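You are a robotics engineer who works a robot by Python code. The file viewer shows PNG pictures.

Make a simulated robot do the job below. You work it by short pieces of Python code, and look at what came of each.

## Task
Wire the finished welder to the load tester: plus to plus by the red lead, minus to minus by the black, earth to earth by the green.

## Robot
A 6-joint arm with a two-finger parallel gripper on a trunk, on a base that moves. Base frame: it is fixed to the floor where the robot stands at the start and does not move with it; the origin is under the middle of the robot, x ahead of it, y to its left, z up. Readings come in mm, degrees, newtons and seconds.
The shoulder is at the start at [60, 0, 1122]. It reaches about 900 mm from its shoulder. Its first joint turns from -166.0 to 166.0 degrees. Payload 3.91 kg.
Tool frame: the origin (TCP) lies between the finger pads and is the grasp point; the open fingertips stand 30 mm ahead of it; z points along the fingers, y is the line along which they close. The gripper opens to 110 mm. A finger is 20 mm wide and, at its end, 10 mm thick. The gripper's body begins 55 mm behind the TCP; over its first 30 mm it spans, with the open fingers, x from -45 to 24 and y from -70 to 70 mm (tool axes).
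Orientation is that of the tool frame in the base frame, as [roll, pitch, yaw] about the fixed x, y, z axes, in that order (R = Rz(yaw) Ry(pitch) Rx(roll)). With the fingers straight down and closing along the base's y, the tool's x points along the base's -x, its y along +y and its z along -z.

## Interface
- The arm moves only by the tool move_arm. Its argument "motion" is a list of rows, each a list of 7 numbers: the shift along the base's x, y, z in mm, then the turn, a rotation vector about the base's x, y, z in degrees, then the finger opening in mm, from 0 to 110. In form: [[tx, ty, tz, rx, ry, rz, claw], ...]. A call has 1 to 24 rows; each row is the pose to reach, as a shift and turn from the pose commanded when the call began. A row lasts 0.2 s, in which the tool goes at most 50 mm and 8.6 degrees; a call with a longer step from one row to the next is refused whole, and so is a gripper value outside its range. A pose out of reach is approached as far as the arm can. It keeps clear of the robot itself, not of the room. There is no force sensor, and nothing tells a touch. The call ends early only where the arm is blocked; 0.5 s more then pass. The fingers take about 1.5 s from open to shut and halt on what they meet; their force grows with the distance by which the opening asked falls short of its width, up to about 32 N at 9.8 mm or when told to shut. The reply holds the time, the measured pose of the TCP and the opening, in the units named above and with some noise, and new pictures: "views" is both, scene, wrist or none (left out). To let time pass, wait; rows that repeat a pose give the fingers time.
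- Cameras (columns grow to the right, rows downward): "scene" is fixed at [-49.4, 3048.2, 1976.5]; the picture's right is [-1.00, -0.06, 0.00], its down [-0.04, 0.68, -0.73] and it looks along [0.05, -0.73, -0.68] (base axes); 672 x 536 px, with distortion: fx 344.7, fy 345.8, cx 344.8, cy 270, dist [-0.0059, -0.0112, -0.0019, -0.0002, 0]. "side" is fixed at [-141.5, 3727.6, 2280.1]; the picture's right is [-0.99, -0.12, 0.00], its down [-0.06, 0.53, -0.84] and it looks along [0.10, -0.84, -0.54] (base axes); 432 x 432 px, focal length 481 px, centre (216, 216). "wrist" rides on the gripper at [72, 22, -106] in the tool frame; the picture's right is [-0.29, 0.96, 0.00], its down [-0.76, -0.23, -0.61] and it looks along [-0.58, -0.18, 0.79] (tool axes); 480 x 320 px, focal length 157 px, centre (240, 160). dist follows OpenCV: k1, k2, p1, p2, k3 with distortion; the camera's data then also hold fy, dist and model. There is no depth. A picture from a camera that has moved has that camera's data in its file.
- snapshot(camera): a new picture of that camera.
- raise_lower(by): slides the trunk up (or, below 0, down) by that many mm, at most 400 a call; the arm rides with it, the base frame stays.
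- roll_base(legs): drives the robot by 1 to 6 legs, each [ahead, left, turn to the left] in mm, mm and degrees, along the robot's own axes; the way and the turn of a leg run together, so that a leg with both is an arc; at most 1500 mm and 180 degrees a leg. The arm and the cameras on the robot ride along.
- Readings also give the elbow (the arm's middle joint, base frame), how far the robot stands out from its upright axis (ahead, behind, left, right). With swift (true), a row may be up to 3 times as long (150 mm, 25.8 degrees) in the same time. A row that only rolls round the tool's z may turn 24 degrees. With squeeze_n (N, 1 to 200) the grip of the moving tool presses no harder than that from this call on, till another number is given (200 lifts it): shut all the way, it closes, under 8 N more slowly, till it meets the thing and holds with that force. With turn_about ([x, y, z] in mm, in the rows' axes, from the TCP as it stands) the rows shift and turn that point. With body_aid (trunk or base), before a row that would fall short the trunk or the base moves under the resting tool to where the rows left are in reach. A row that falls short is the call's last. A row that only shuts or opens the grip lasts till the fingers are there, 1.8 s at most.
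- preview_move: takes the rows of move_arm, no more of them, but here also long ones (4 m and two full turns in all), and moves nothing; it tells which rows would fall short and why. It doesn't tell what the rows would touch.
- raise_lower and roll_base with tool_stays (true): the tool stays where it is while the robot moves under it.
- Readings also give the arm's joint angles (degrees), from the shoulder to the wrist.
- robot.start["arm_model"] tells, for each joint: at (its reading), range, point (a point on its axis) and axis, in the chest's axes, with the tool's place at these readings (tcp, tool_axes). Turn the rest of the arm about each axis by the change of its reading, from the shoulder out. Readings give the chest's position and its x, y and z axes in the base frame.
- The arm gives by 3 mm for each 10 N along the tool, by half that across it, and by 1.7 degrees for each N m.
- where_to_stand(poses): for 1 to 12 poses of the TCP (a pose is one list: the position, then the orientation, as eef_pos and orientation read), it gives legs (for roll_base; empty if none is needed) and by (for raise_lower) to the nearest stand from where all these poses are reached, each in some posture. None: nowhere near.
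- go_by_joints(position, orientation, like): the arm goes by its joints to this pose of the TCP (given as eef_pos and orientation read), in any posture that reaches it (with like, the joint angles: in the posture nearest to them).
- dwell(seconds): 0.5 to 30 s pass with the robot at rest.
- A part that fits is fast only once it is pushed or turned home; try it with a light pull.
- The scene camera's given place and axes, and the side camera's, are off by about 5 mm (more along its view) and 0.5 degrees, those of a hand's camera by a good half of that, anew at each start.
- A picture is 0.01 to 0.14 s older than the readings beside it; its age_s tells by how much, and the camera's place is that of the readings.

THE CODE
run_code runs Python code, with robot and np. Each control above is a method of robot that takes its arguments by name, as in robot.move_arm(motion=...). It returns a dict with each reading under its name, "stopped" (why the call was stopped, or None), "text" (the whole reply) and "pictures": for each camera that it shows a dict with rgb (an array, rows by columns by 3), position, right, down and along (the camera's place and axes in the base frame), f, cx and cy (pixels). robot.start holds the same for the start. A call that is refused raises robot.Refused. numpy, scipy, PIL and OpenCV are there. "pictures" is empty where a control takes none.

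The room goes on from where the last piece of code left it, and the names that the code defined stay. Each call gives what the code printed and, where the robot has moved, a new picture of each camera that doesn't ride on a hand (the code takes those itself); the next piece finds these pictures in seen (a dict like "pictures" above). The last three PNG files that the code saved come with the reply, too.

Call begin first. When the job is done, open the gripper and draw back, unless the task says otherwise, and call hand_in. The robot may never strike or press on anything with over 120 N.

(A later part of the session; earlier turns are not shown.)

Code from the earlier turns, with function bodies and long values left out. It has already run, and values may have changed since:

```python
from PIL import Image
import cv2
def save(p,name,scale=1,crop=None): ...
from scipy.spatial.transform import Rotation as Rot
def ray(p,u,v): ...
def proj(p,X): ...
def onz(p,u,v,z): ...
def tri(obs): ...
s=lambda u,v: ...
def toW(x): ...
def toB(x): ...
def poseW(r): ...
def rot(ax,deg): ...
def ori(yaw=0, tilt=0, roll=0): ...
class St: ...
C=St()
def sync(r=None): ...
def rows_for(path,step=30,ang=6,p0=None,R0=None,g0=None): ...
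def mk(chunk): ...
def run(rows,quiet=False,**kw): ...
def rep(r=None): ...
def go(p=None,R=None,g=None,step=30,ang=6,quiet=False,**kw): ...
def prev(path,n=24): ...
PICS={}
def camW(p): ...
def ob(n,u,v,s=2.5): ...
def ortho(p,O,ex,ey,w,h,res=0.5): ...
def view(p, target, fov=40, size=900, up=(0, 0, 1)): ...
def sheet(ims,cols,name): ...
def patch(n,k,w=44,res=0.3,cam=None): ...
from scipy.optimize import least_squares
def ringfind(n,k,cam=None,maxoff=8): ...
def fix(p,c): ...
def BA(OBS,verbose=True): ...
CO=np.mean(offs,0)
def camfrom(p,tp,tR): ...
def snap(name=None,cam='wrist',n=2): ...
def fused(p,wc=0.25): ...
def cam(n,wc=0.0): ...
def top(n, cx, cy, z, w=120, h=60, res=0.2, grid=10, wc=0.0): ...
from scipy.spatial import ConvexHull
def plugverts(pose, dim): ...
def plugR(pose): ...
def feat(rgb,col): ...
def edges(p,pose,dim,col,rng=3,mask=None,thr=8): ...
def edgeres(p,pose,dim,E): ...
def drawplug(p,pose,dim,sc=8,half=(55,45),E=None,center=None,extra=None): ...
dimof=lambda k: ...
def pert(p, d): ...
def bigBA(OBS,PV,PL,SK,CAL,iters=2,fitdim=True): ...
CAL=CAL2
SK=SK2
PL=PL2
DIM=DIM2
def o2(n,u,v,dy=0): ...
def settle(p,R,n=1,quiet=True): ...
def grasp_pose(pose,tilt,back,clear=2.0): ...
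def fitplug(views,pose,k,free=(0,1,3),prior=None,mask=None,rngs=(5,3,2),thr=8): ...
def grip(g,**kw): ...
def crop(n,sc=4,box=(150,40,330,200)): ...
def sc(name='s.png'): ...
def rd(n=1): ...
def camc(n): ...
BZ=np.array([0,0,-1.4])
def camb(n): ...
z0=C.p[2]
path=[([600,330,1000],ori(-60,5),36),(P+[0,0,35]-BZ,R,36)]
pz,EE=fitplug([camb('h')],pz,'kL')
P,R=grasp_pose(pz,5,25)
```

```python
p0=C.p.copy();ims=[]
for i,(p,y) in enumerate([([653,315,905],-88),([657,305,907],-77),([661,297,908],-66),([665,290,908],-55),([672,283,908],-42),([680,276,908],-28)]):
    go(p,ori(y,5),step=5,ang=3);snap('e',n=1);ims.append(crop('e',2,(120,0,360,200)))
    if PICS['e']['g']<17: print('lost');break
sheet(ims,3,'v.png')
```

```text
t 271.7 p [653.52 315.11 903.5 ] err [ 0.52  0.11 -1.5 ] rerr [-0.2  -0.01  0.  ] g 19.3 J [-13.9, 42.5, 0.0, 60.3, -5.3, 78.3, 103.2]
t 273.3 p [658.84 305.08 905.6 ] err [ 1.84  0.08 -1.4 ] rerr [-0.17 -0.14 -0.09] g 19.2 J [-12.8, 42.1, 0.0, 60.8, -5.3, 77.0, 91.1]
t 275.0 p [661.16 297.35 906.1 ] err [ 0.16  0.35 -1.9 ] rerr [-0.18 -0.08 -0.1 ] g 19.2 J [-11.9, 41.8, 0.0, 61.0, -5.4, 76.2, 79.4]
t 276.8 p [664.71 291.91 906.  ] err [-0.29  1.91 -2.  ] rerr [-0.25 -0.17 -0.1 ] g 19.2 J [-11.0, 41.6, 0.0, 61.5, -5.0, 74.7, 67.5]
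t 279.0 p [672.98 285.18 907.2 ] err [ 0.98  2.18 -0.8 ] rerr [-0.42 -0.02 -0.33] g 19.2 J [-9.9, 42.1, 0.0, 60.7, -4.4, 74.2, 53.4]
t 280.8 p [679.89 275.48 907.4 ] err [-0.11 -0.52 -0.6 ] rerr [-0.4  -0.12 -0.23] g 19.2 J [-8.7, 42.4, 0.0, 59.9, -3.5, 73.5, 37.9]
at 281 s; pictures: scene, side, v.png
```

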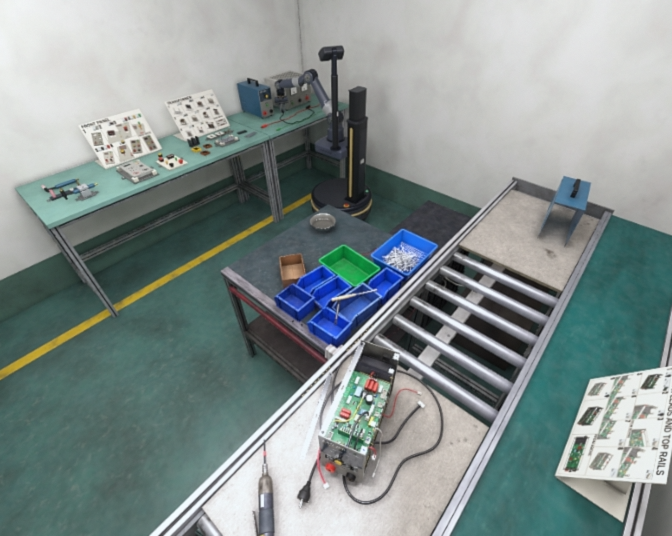

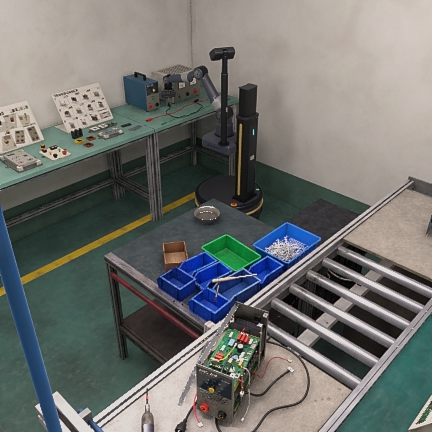

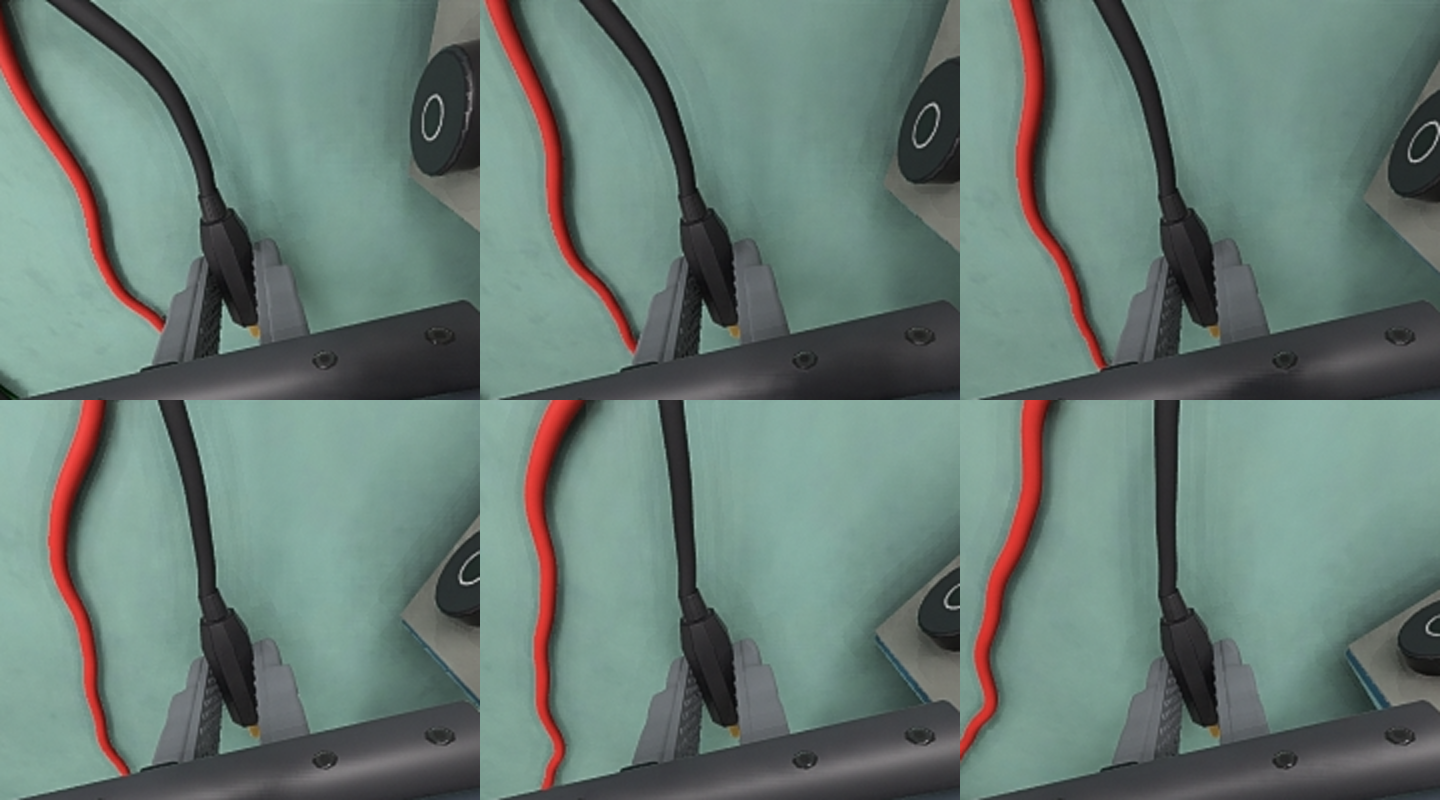

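```python
go([690,268,895],ori(-22,5),step=5,ang=3)
go([690,268,884.0],step=4)
grip(24);grip(36)
go(C.p+[-8,0,50],step=10);snap('d0')
go([560,330,1100],ori(0,0),110);snap('d2')
sheet([top(n,580,170,853,1000,400,0.8,50) for n in ['d2']],1,'map.png')
```

```text
t 282.6 p [688.93 269.76 892.4 ] err [-1.07  1.76 -2.6 ] rerr [-0.06 -0.41 -0.09] g 19.2 J [-7.5, 44.2, 0.0, 59.4, -2.7, 71.7, 30.4]
t 283.4 p [689.08 267.94 881.8 ] err [-0.92 -0.06 -2.2 ] rerr [ 0.02 -0.22 -0.09] g 19.2 J [-7.4, 44.8, 0.0, 60.2, -2.7, 70.2, 30.4]
t 284.7 p [689.36 267.88 881.9 ] err [-0.64 -0.12 -2.1 ] rerr [-0.21 -0.24 -0.31] g 25.7 J [-7.4, 44.9, 0.0, 60.1, -2.7, 70.3, 30.6]
t 286.0 p [690.21 269.66 883.1 ] err [ 0.21  1.66 -0.9 ] rerr [-0.21 -0.24 -0.41] g 35.9 J [-7.5, 44.8, 0.0, 60.1, -2.8, 70.4, 30.7]
t 287.7 p [681.51 267.89 932.3 ] err [-0.49 -0.11 -1.7 ] rerr [-0.21 -0.24 -0.41] g 35.9 J [-7.6, 41.1, 0.0, 57.5, -2.7, 76.7, 30.5]
t 291.0 p [ 559.96  331.14 1097.9 ] err [-0.04  1.14 -2.1 ] rerr [-0.  -0.4 -0.4] g 109.6 J [-16.4, 23.3, 0.0, 55.8, -0.1, 100.4, 16.8]
at 292 s; pictures: scene, side, map.png
```

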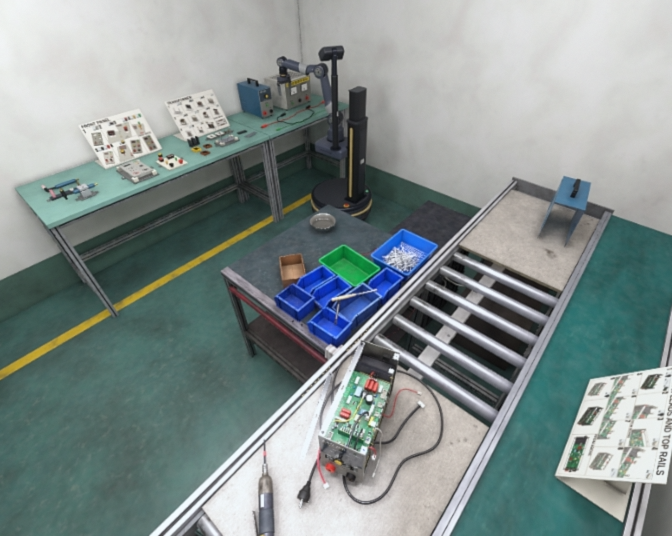

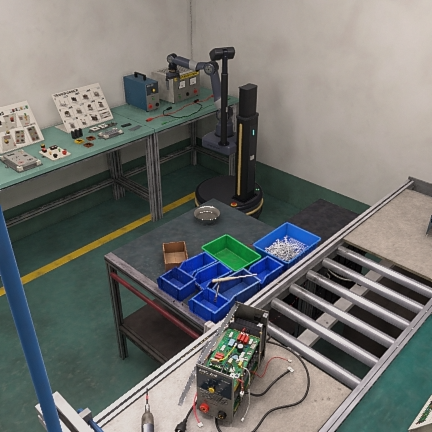

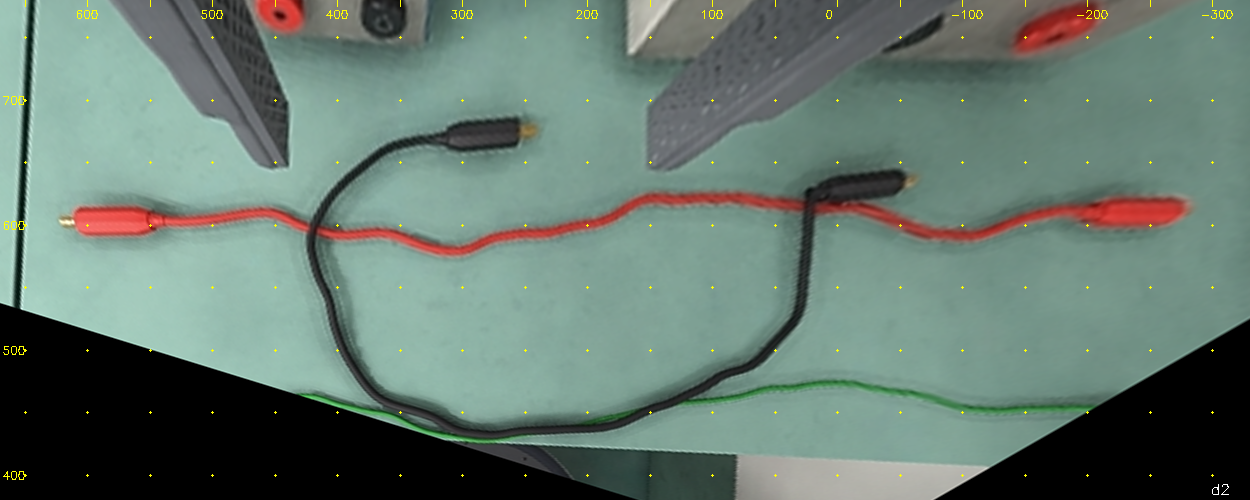

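```python
go([450,330,1100],ori(0,0),110);snap('d3')
go([450,0,1100],ori(0,0),110);snap('d4')
sheet([top(n,540,170,853,1000,400,0.8,50) for n in ['d3','d4']],1,'map.png')
p=camfrom(PICS['d3'],np.zeros(3),np.eye(3));p=fix(p,CAL)
for uv in [(99,239),(388,186),(352,150),(126,199)]: print(uv,onz(p,*uv,-55))
```

```text
t 293.3 p [ 450.21  330.93 1098.6 ] err [ 0.21  0.93 -1.4 ] rerr [-0.2 -0.4  0.2] g 109.6 J [-21.4, 6.7, 0.0, 75.8, -0.2, 97.1, 21.3]
t 297.5 p [ 448.53    1.34 1097.9 ] err [-1.47  1.34 -2.1 ] rerr [ 0.1 -0.3  0.2] g 109.6 J [31.8, 11.8, 0.0, 70.2, 0.1, 97.7, -31.9]
(99, 239) [  -8.09 -102.51  -55.  ]
(388, 186) [ -6.58  74.75 -55.  ]
(352, 150) [ 21.35  55.25 -55.  ]
(126, 199) [ 22.21 -54.24 -55.  ]
at 299 s; pictures: scene, side, map.png
```

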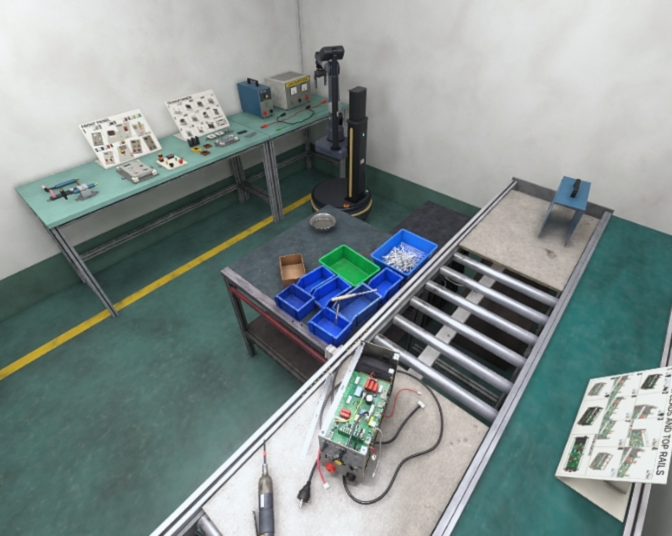

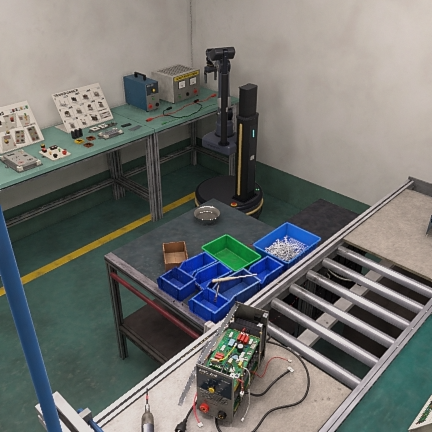

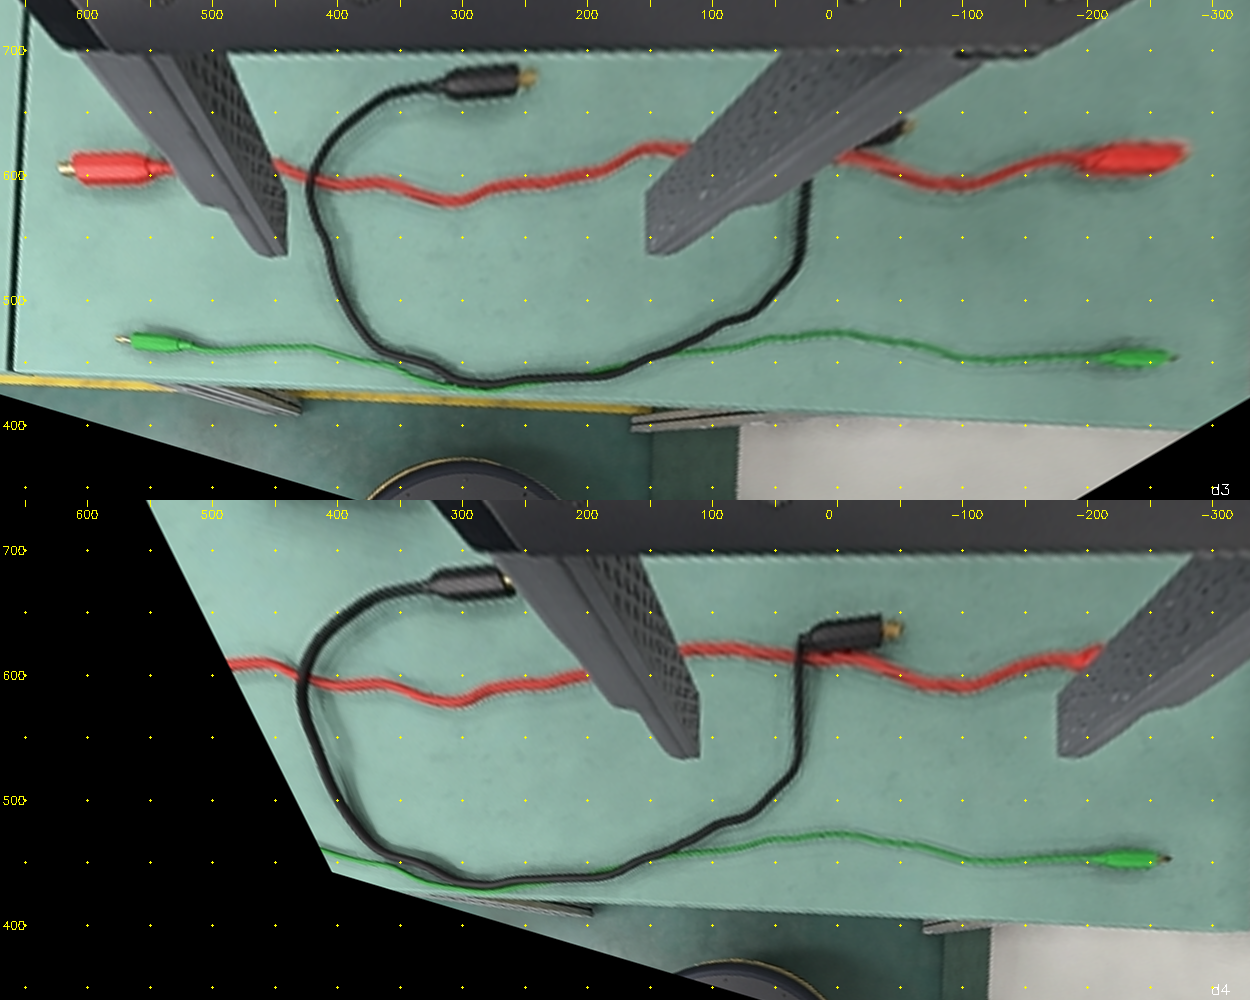

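```python
R=ori(-90,0)
path=[([470,240,1020],ori(-45,0),34),([437,240,930],R,34)]
prev(path);run(rows_for(path,25,6))
snap('h');Image.fromarray(top('h',437,270,853,160,80,0.2)).save('v.png');print(PICS['h']['tp'])
```

```text
every row is in reach
t 302.8 p [437.74 241.95 928.6 ] err [ 0.74  1.95 -1.4 ] rerr [-0.4  0.1  0.1] g 33.6 J [-7.1, 7.4, 0.0, 104.9, -0.4, 67.8, 97.3]
[436.97 241.3  927.65]
at 304 s; pictures: scene, side, v.png
```

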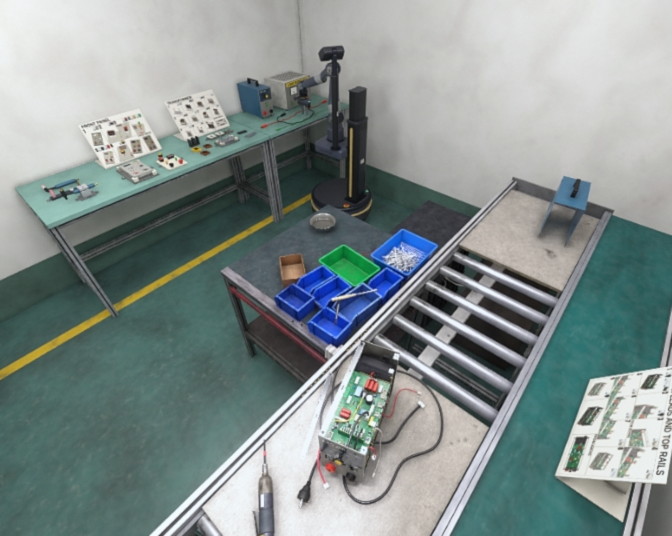

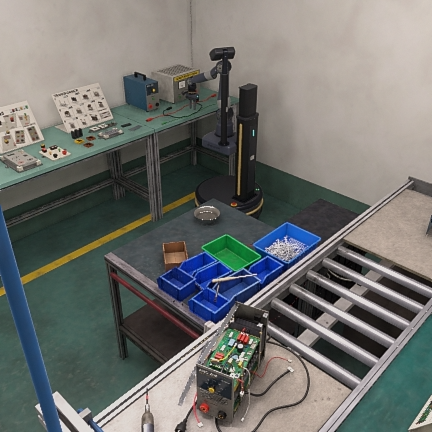

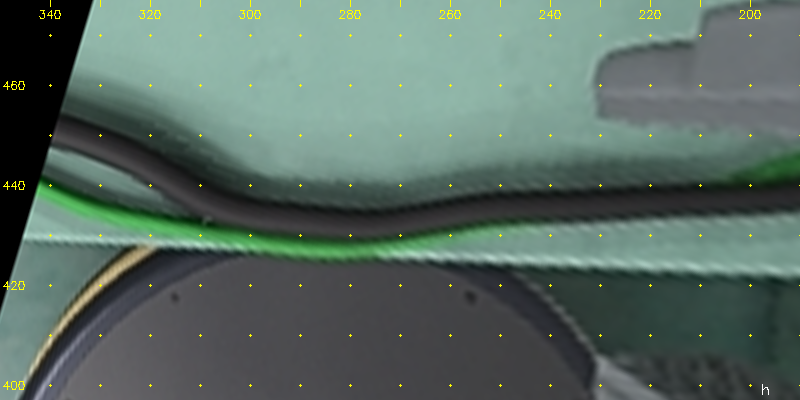

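```python
go([434,255,895],step=10);go([434,255,882.8],step=4)
grip(6)
go(C.p+[70,-10,0],step=6)
grip(24)
go(C.p+[0,0,50],step=10)
go([490,250,1100],ori(0,0),110);snap('d3')
sheet([top(n,560,170,853,1000,400,0.8,50) for n in ['d3']],1,'map.png')
```

```text
t 305.1 p [433.84 255.96 894.1 ] err [-0.16  0.96 -0.9 ] rerr [-0.5  0.1  0.2] g 33.6 J [-10.1, 10.4, 0.0, 108.5, -0.4, 61.2, 100.2]
t 306.7 p [434.9  255.47 881.1 ] err [ 0.9   0.47 -1.7 ] rerr [-0.5  0.1  0.2] g 33.6 J [-9.9, 11.6, 0.0, 109.6, -0.4, 58.8, 100.1]
t 309.1 p [432.82 255.15 881.9 ] err [-1.18  0.15 -0.9 ] rerr [-0.2 -0.1 -0.3] g 7.0 J [-9.9, 11.4, 0.0, 109.8, -0.4, 58.8, 100.4]
t 311.9 p [503.87 246.74 881.1 ] err [-0.13  1.74 -1.7 ] rerr [-0.3  0.1 -0.2] g 7.5 J [-6.6, 21.0, 0.0, 97.7, -0.3, 61.4, 97.1]
t 313.1 p [503.42 246.68 880.8 ] err [-0.58  1.68 -2.  ] rerr [-0.3  0.1 -0.2] g 24.5 J [-6.6, 21.0, 0.0, 97.8, -0.3, 61.3, 97.1]
t 314.5 p [503.32 245.05 931.8 ] err [-0.68  0.05 -1.  ] rerr [-0.3  0.1 -0.2] g 24.5 J [-6.6, 16.9, 0.0, 93.2, -0.3, 69.9, 97.0]
t 317.9 p [ 488.92  251.74 1099.3 ] err [-1.08  1.74 -0.7 ] rerr [-0.1 -0.2  0.1] g 109.9 J [-7.5, 9.5, 0.0, 72.7, -0.1, 97.4, 7.5]
at 319 s; pictures: scene, side, map.png
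```

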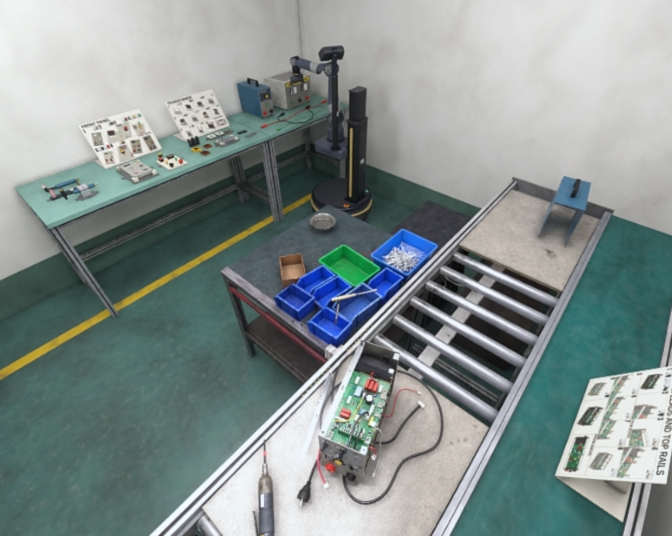

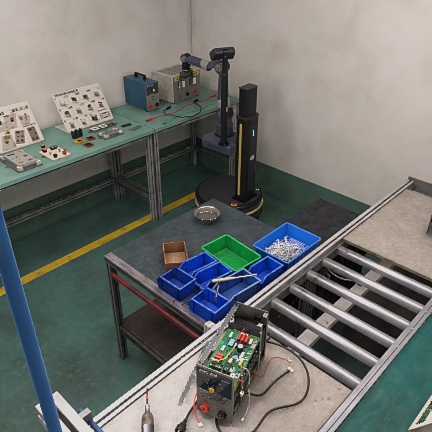

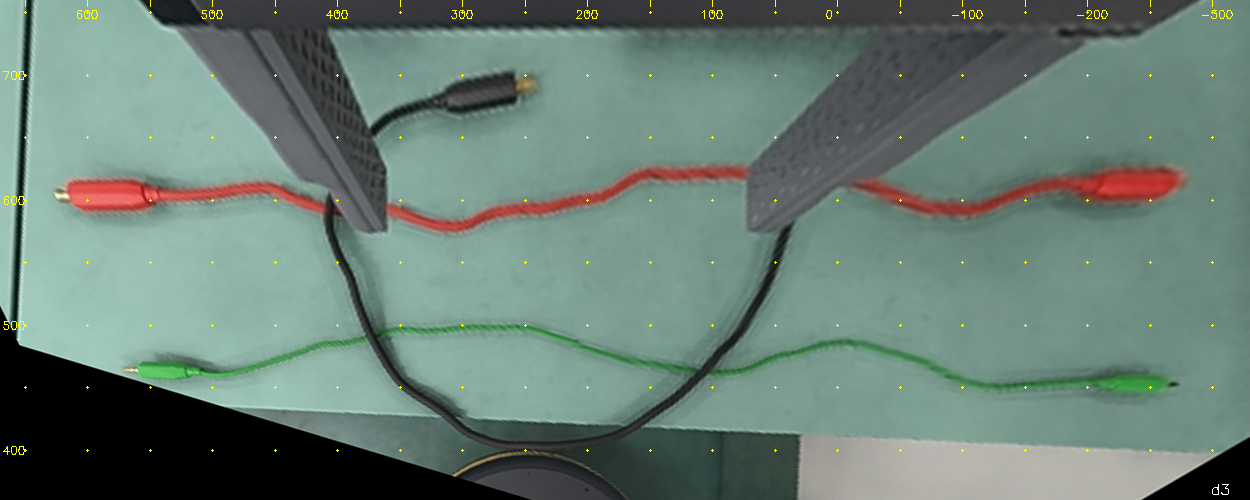

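```python
def fitall(names,pz,k,free=(0,1,2,3,4),prior=(20,20,5,20,0.5),**kw):
    return fitplug([camb(n) for n in names],pz,k,free,prior,**kw)
def measure_plug(k,pz,tilt,back,g=44,clear=2.0,pre=None):
    P,R=grasp_pose(pz,tilt,back,clear);d=plugR([0,0,0,pz[3],0])[:,0]
    path=(pre or [])+[(P+45*d+[0,0,55]-BZ,R,g)]
    run(rows_for(path,25,6),quiet=True);snap('m0')
    pz,_=fitplug([camb('m0')],pz,k)
    P,R=grasp_pose(pz,tilt,back,clear)
    go(P+45*d+[0,0,25]-BZ,R,step=10,quiet=True);snap('m1')
    go(P+[0,0,25]-BZ,step=10,quiet=True);snap('m2')
    pz,EE=fitall(['m0','m1','m2'],pz,k)
    print('bias',np.mean([PICS[n]['tp']-PICS[n]['cp'] for n in ['m0','m1','m2']],0))
    sheet([drawplug(camb(n),pz,dimof(k),4,(60,60),E) for n,E in zip(['m0','m1','m2'],EE)],3,'v.png')
    return pz
pz=measure_plug('rL',PL['rL'],25,25,pre=[([560,480,1030],ori(50,15),44)]);rep()
```

```text
rL fit [600.35 598.45 860.24  91.04  -0.04] n [54] rms 0.08
rL fit [600.19 598.64 860.35  91.02   0.05] n [54, 57, 33] rms 0.22
bias [-0.03  0.82 -1.1 ]
t 329.4 p [601.41 565.12 907.5 ] err [ 0.41  2.47 -2.32] rerr [ 0.3   0.19 -0.45] g 43.1 J [-29.6, 44.2, 0.0, 60.0, 24.4, 65.2, -69.3]
at 329 s; pictures: scene, side, v.png
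```

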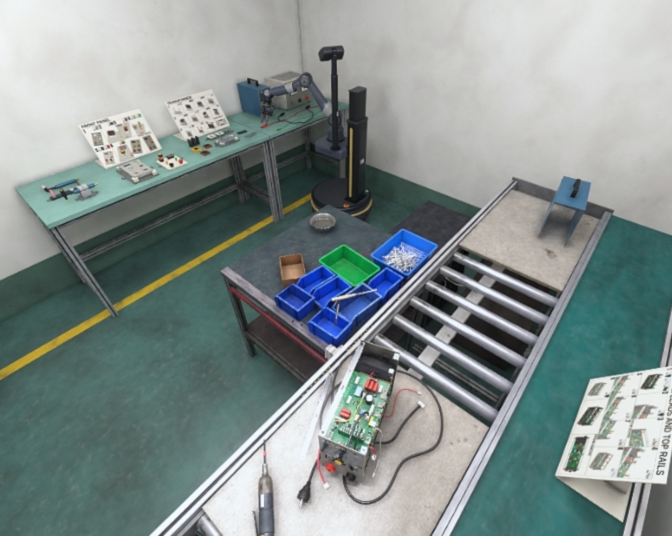

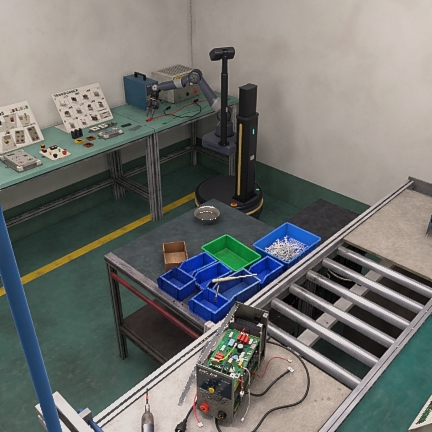

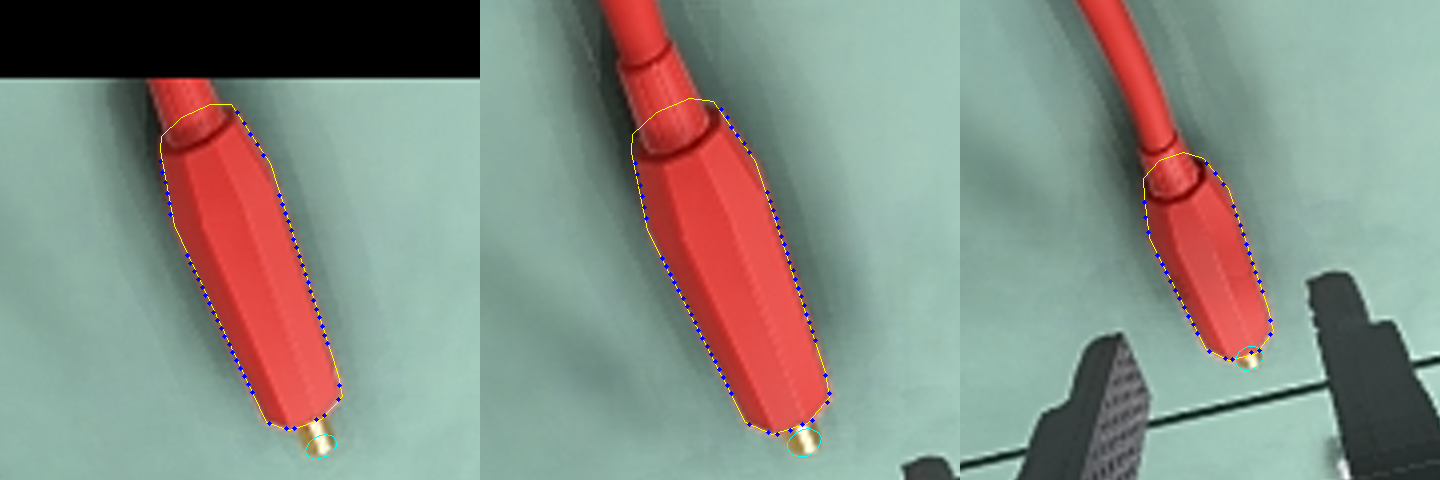

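```python
def fmask(p,g):
    q=fix(camfrom(p,np.zeros(3),np.eye(3)),CAL)
    m=np.zeros((320,480),np.uint8)
    V=np.array([[x,y,z] for x in(-10,10) for y in (g/2-0.3,g/2+16) for z in(-55,31)]);uv=proj(q,V)
    cv2.fillConvexPoly(m,uv[ConvexHull(uv).vertices].round().astype(np.int32),1)
    cv2.fillConvexPoly(m,np.array([[126,199],[352,150],[480,320],[50,320]],np.int32),1)
    return m>0
def inhand(n,k,H,tilt,free=(0,1,2,3,4),prior=(0.7,1,0.7,1,1.0),rngs=(2.5,2),thr=8):
    # H: plug pose in the 'level' hand frame (origin TCP, axes = W when the tool has ori(0,tilt))
    p=fix(camfrom(PICS[n],np.zeros(3),ori(0,tilt)),CAL)
    H2,EE=fitplug([p],H,k,free,prior,fmask(p,PICS[n]['g']),rngs,thr)
    return H2,drawplug(p,H2,dimof(k),6,(40,45),EE[0])
def toH(pz,tp,yaw):
    return np.r_[rot('z',-yaw)@(pz[:3]-tp),pz[3]-yaw,pz[4]]
def pick(k,pz,tilt,back,clear=2.0,lift=30):
    P,R=grasp_pose(pz,tilt,back,clear)
    go(P-BZ,R,step=6,quiet=True);snap('g0')
    H0=toH(pz,P,pz[3]);print('expected',H0)
    H1,i1=inhand('g0',k,H0,tilt)
    grip(0);snap('g1');H2,i2=inhand('g1',k,H1,tilt)
    go(C.p+[0,0,lift],step=5);snap('g2');H3,i3=inhand('g2',k,H2,tilt)
    sheet([i1,i2,i3],3,'v.png');return H3
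H=pick('rL',pz,25,25)
```

```text
expected [ 35.76  -0.   -23.07   0.     0.05]
rL fit [ 35.75  -0.51 -23.46   0.08   0.32] n [32] rms 0.08
t 333.2 p [601.02 564.62 883.6 ] err [ 0.2   1.72 -1.22] rerr [0.1  0.27 0.11] g 19.4 J [-29.6, 45.7, 0.0, 61.8, 25.1, 62.3, -71.1]
rL fit [ 35.42  -0.02 -23.41   0.23   0.57] n [19] rms 0.1
t 335.8 p [602.   563.35 913.  ] err [ 1.18  0.45 -1.82] rerr [0.1  0.27 0.11] g 19.4 J [-29.7, 44.0, 0.0, 59.3, 24.3, 66.1, -69.2]
rL fit [ 35.59  -0.01 -23.35   0.08   0.18] n [19] rms 0.1
at 337 s; pictures: scene, side, v.png
```

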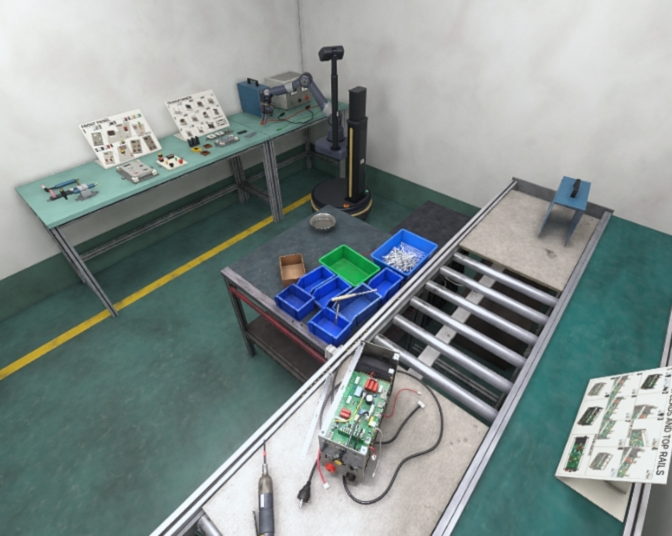

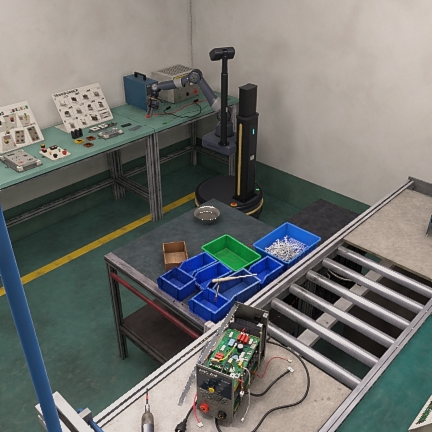

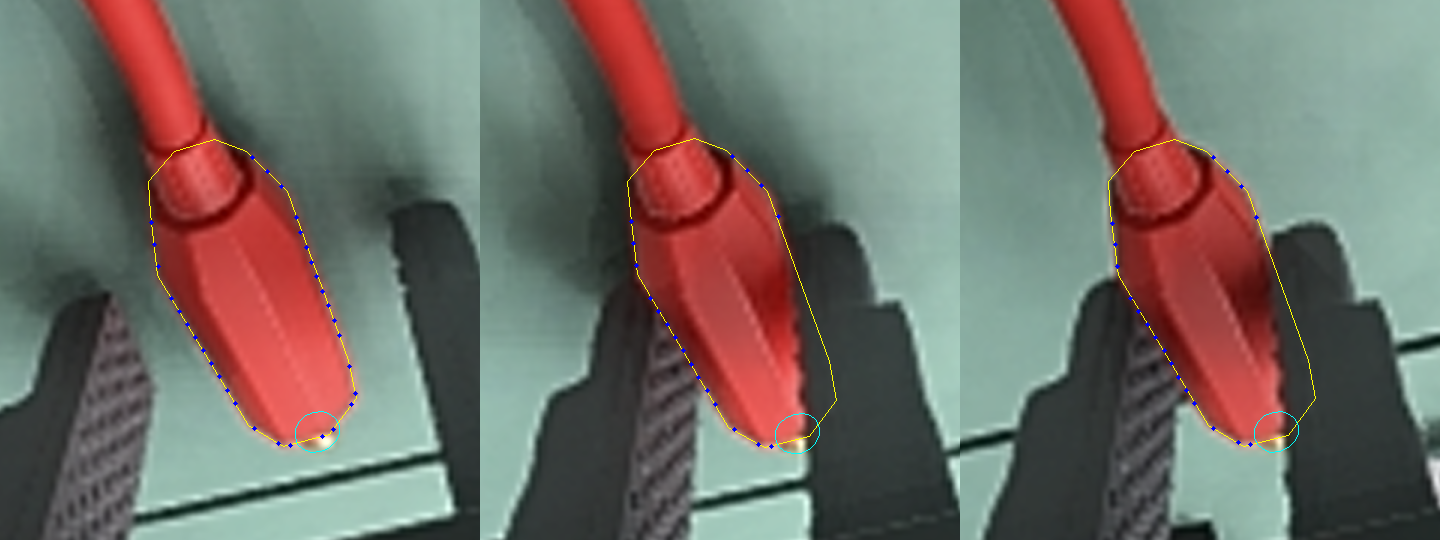

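```python
def tcp_for(S,yaw,H,tilt,gap):
    # commanded pose that puts the plug's front face 'gap' mm before the socket face S
    Rz=rot('z',yaw);Rc=Rz@plugR([0,0,0,H[3],H[4]]).T
    return S-gap*Rz[:,0]-Rc@H[:3]-BZ,Rc@ori(0,tilt)
def carry(path,step=12,ang=4,gmin=17):
    for p,R in path:
        go(p,R,step=step,ang=ang,quiet=True)
        if C.last['gripper_width']<gmin: rep();raise RuntimeError('lost the plug')
    rep()
def occl(p,g,H=None,k=None,tilt=25):
    q=fix(camfrom(p,np.zeros(3),np.eye(3)),CAL);m=fmask(p,g).astype(np.uint8)
    V=np.array([[x,y,z] for x in(-10,10) for y in (-g/2,-g/2-16) for z in(-55,31)]);uv=proj(q,V)
    cv2.fillConvexPoly(m,uv[ConvexHull(uv).vertices].round().astype(np.int32),1)
    if H is not None:
        q=fix(camfrom(p,np.zeros(3),ori(0,tilt)),CAL);uv=proj(q,plugverts(H,dimof(k)))
        cv2.fillConvexPoly(m,uv[ConvexHull(uv).vertices].round().astype(np.int32),1)
    return cv2.dilate(m,np.ones((9,9),np.uint8))>0
def locate(names,keys,main,H=None,k=None,tilt=25,out='l.png'):
    O=[];ims=[]
    for n in names:
        c=camb(n);m=occl(PICS[n],PICS[n]['g'],H,k,tilt)
        for s in keys:
            u,v=proj(c,SK[s])
            if not(8<u<472 and 8<v<312) or m[int(v),int(u)]: continue
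            uv,dd=ringfind(n,s,c,maxoff=4.5);O.append((c,s,uv,n))
            im,_=patch(n,s,36,0.2,c);im=im.copy();cv2.drawMarker(im,(int(90+dd[0]/.2),int(90+dd[1]/.2)),(255,255,0),cv2.MARKER_CROSS,8,1);cv2.putText(im,n+s,(2,12),0,0.45,(255,255,255));ims.append(im)
    f=lambda t:np.concatenate([(proj(c,SK[s]+t)-uv)/(0.15 if s==main else 0.3) for c,s,uv,n in O]+[t/3])
    s=least_squares(f,np.zeros(3),loss='soft_l1');sd=np.sqrt(np.diag(np.linalg.inv(s.jac.T@s.jac)))
    print('shift',s.x,'sd',sd,[(n,k_,(proj(c,SK[k_]+s.x)-uv).round(2).tolist()) for c,k_,uv,n in O])
    sheet(ims,6,out);return SK[main]+s.x
P,R=tcp_for(SK['wred'],-4.9,H,25,40);print(P)
carry([([585,545,935],ori(65,25)),([575,505,945],ori(30,25)),([600,475,945],R),(P+[0,38,10],R)])
snap('s0');go(P+[0,0,0],step=8,quiet=True);snap('s1');go(P+[0,-42,10],step=8,quiet=True);snap('s2');go(P,step=8);snap('s3')
S=locate(['s0','s1','s2','s3'],['wred','wblk','wgrn'],'wred',H,'rL')
H2,im=inhand('s3','rL',H,25)
sheet([crop(n,3,(150,20,350,200)) for n in ['s0','s1','s2','s3']],2,'v.png');sc()
```

```text
[655.37 440.39 925.09]
t 344.3 p [655.8  478.04 933.4 ] err [ 0.43 -0.34 -1.69] rerr [-0.11 -0.18  0.04] g 19.4 J [-32.4, 39.2, 0.0, 63.7, -17.6, 58.0, 44.3]
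t 351.8 p [653.94 442.53 924.8 ] err [-1.43  2.15 -0.29] rerr [-0.02 -0.18 -0.02] g 19.4 J [-28.9, 36.7, 0.0, 69.5, -17.0, 53.8, 41.7]
shift [-0.48  0.04 -0.57] sd [0.62 0.18 0.38] [('s0', 'wblk', [0.0, 0.01]), ('s2', 'wred', [-0.0, 0.0])]
rL fit [ 35.49  -0.2  -23.89   0.1   -0.04] n [19] rms 0.14
at 353 s; pictures: scene, side, l.png, v.png, s.png
```

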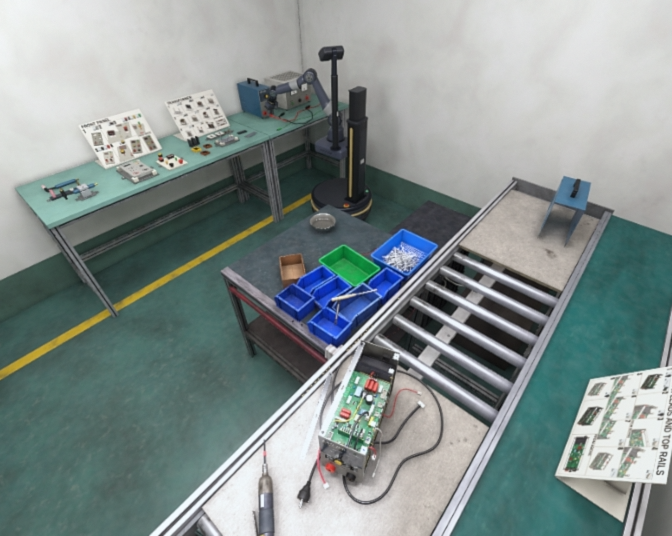

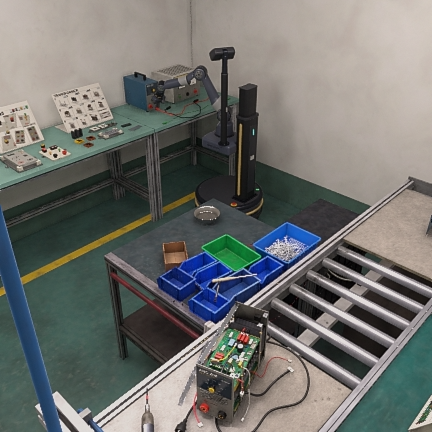

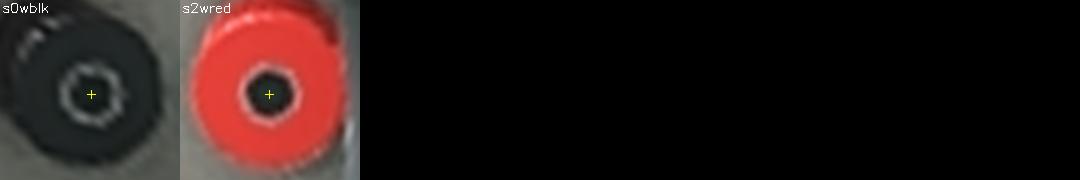

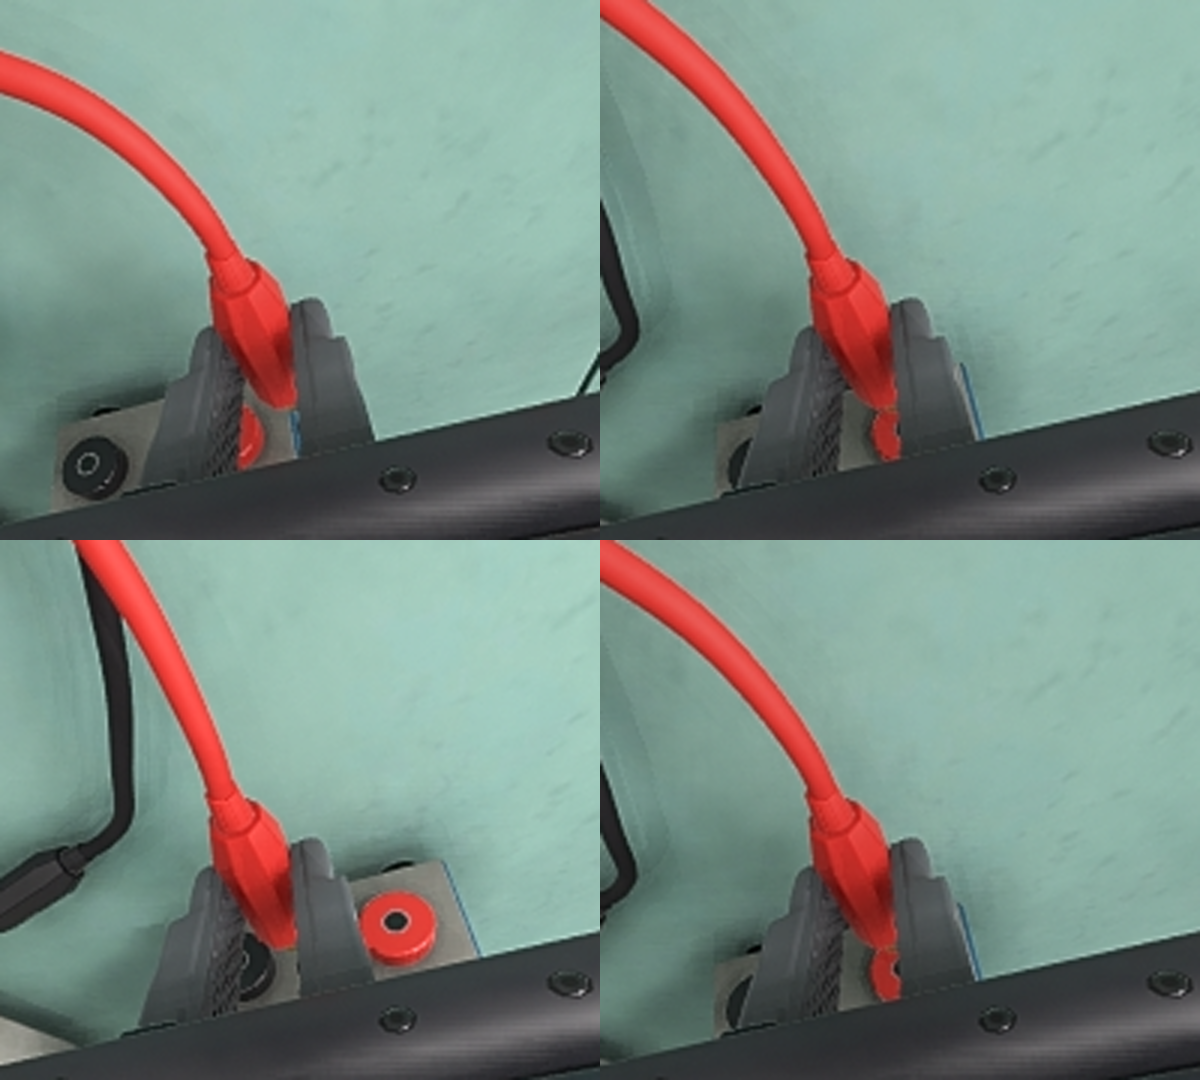

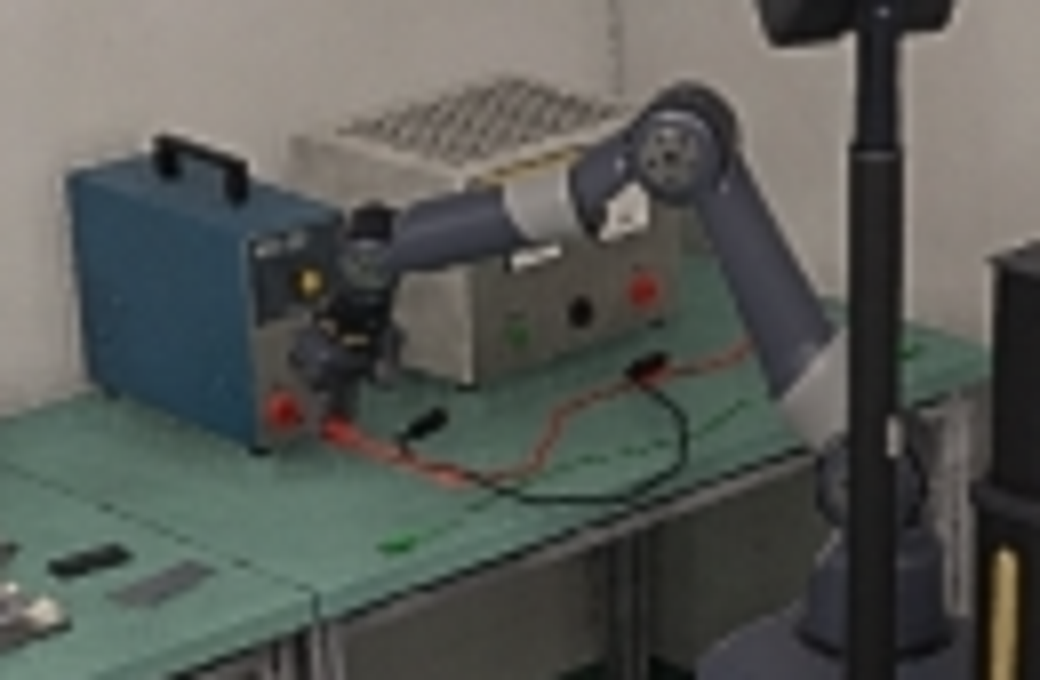

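```python
H=(H+H2)/2
def push(S,yaw,H,tilt,gaps,lim=3.5,k=None,step=2,off=(0,0)):
    Rz=rot('z',yaw);ims=[];S=S+Rz@np.array([0,off[0],off[1]])
    for g in gaps:
        P,R=tcp_for(S,yaw,H,tilt,g);go(P,R,step=step,quiet=True);q=snap('i%g'%g,n=1)
        A=np.array([q['right'],q['down'],q['along']]).T
        e1=Rz.T@(q['tp']-P-BZ);e2=Rz.T@(q['position']-R@CO-P-BZ)
        print('gap',g,'err',e1,'camerr',e2,'rerr',Rz.T@np.degrees(Rot.from_matrix(q['tR']@R.T).as_rotvec()),'g',q['g'])
        im=crop('i%g'%g,4,(195,85,295,185));cv2.putText(im,str(g),(4,20),0,0.7,(255,255,255),2);ims.append(im)
        if (e1[0]+e2[0])/2<-lim: print('resistance');break
    sheet(ims,4,'v.png')
push(S,-4.9,H,25,[22,17,14,11,8,5,2,0])
```

```text
gap 22 err [-1.11 -0.37 -0.81] camerr [-0.25  0.81 -1.65] rerr [-0.   -0.07 -0.01] g 19.4
gap 17 err [ 1.2   0.77 -0.61] camerr [ 0.36  1.35 -0.35] rerr [-0.   -0.07 -0.01] g 19.4
gap 14 err [ 0.04  1.36 -0.31] camerr [-0.15  1.44 -0.15] rerr [-0.   -0.07 -0.01] g 19.4
gap 11 err [ 0.11 -0.53  0.39] camerr [ 0.03 -0.75  0.05] rerr [-0.09 -0.17 -0.05] g 19.4
gap 8 err [-0.91 -0.6   0.09] camerr [-1.76  1.25  0.35] rerr [-0.09  0.13 -0.05] g 19.4
gap 5 err [-1.92  0.75  0.09] camerr [-1.49  0.55  1.25] rerr [-0.09  0.13 -0.05] g 19.4
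gap 2 err [-3.15  0.63  0.29] camerr [-1.55  0.73  0.75] rerr [-0.09  0.33 -0.05] g 19.4
gap 0 err [-4.45  0.55  0.49] camerr [-3.48  0.79  1.55] rerr [-0.09  0.53 -0.15] g 19.4
resistance
at 364 s; pictures: scene, side, v.png
```

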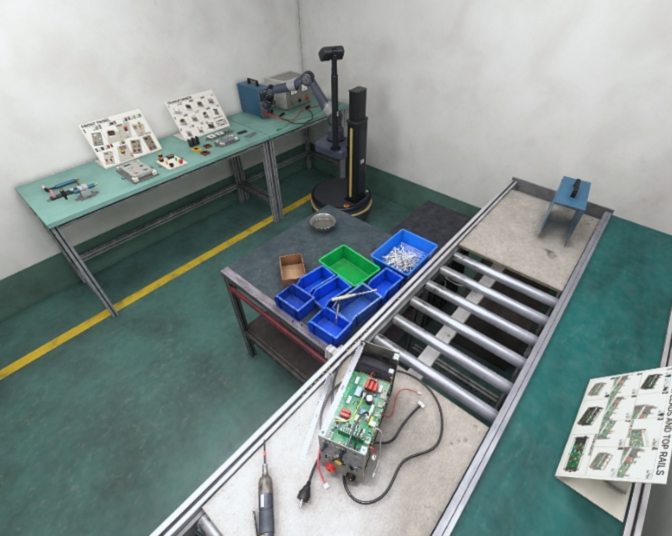

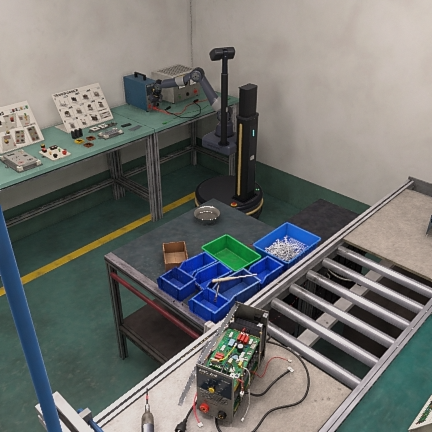

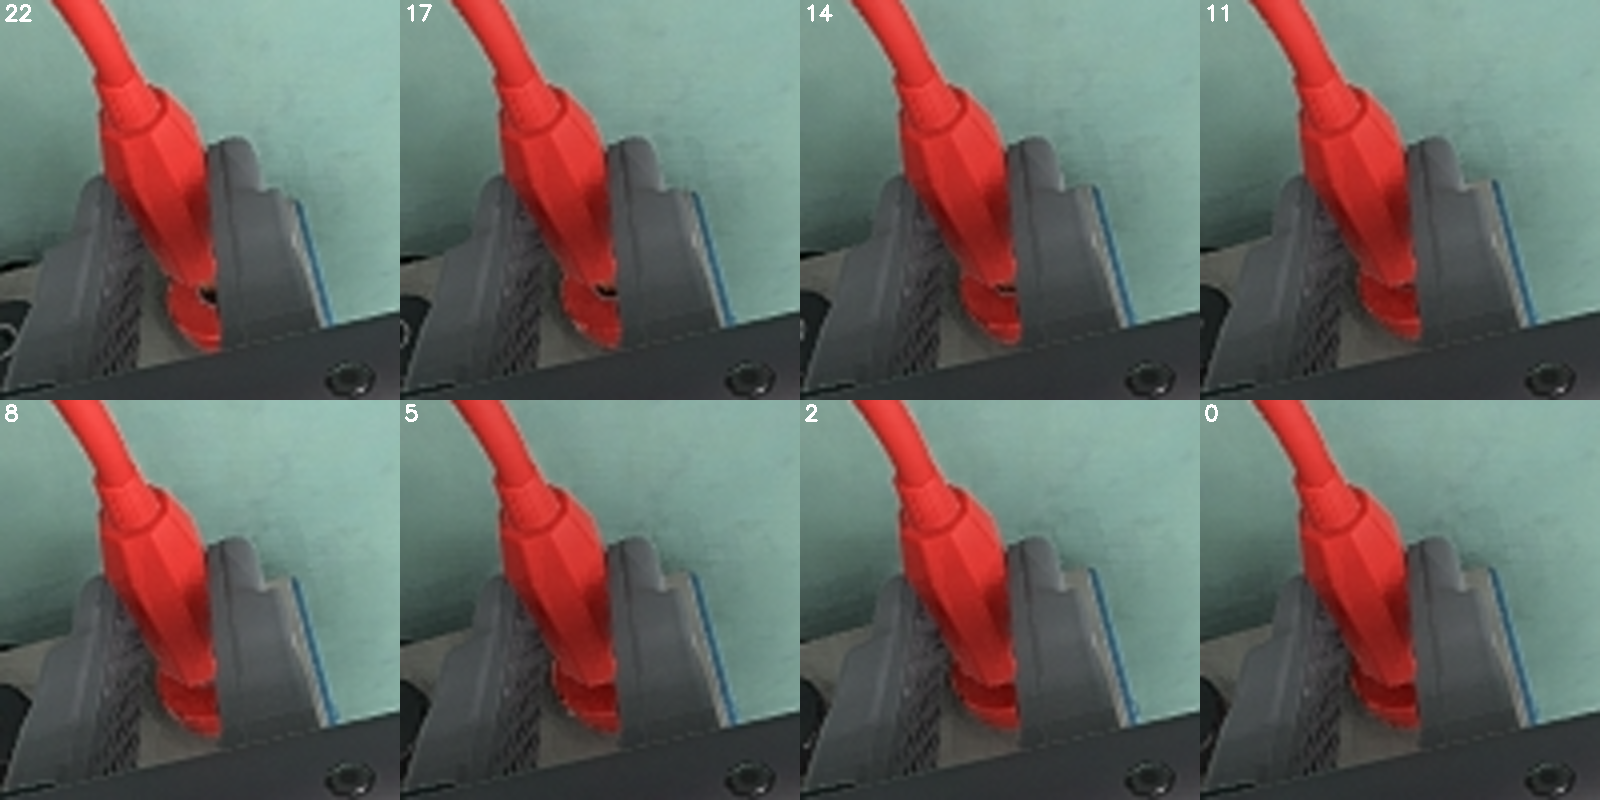

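```python
push(S,-4.9,H,25,[-1.5,-3,-4.5],lim=6.3,off=(0,-1.0))
```

```text
gap -1.5 err [-4.62  0.34  0.79] camerr [-4.34  0.8   2.35] rerr [-0.09  0.43 -0.15] g 19.4
gap -3 err [-5.6   0.5   0.89] camerr [-5.04  1.56  3.05] rerr [-0.18  0.63 -0.39] g 19.4
gap -4.5 err [-4.84  0.4   1.09] camerr [-3.89 -0.28  1.85] rerr [ 0.    0.43 -0.11] g 19.4
at 367 s; pictures: scene, side, v.png
```

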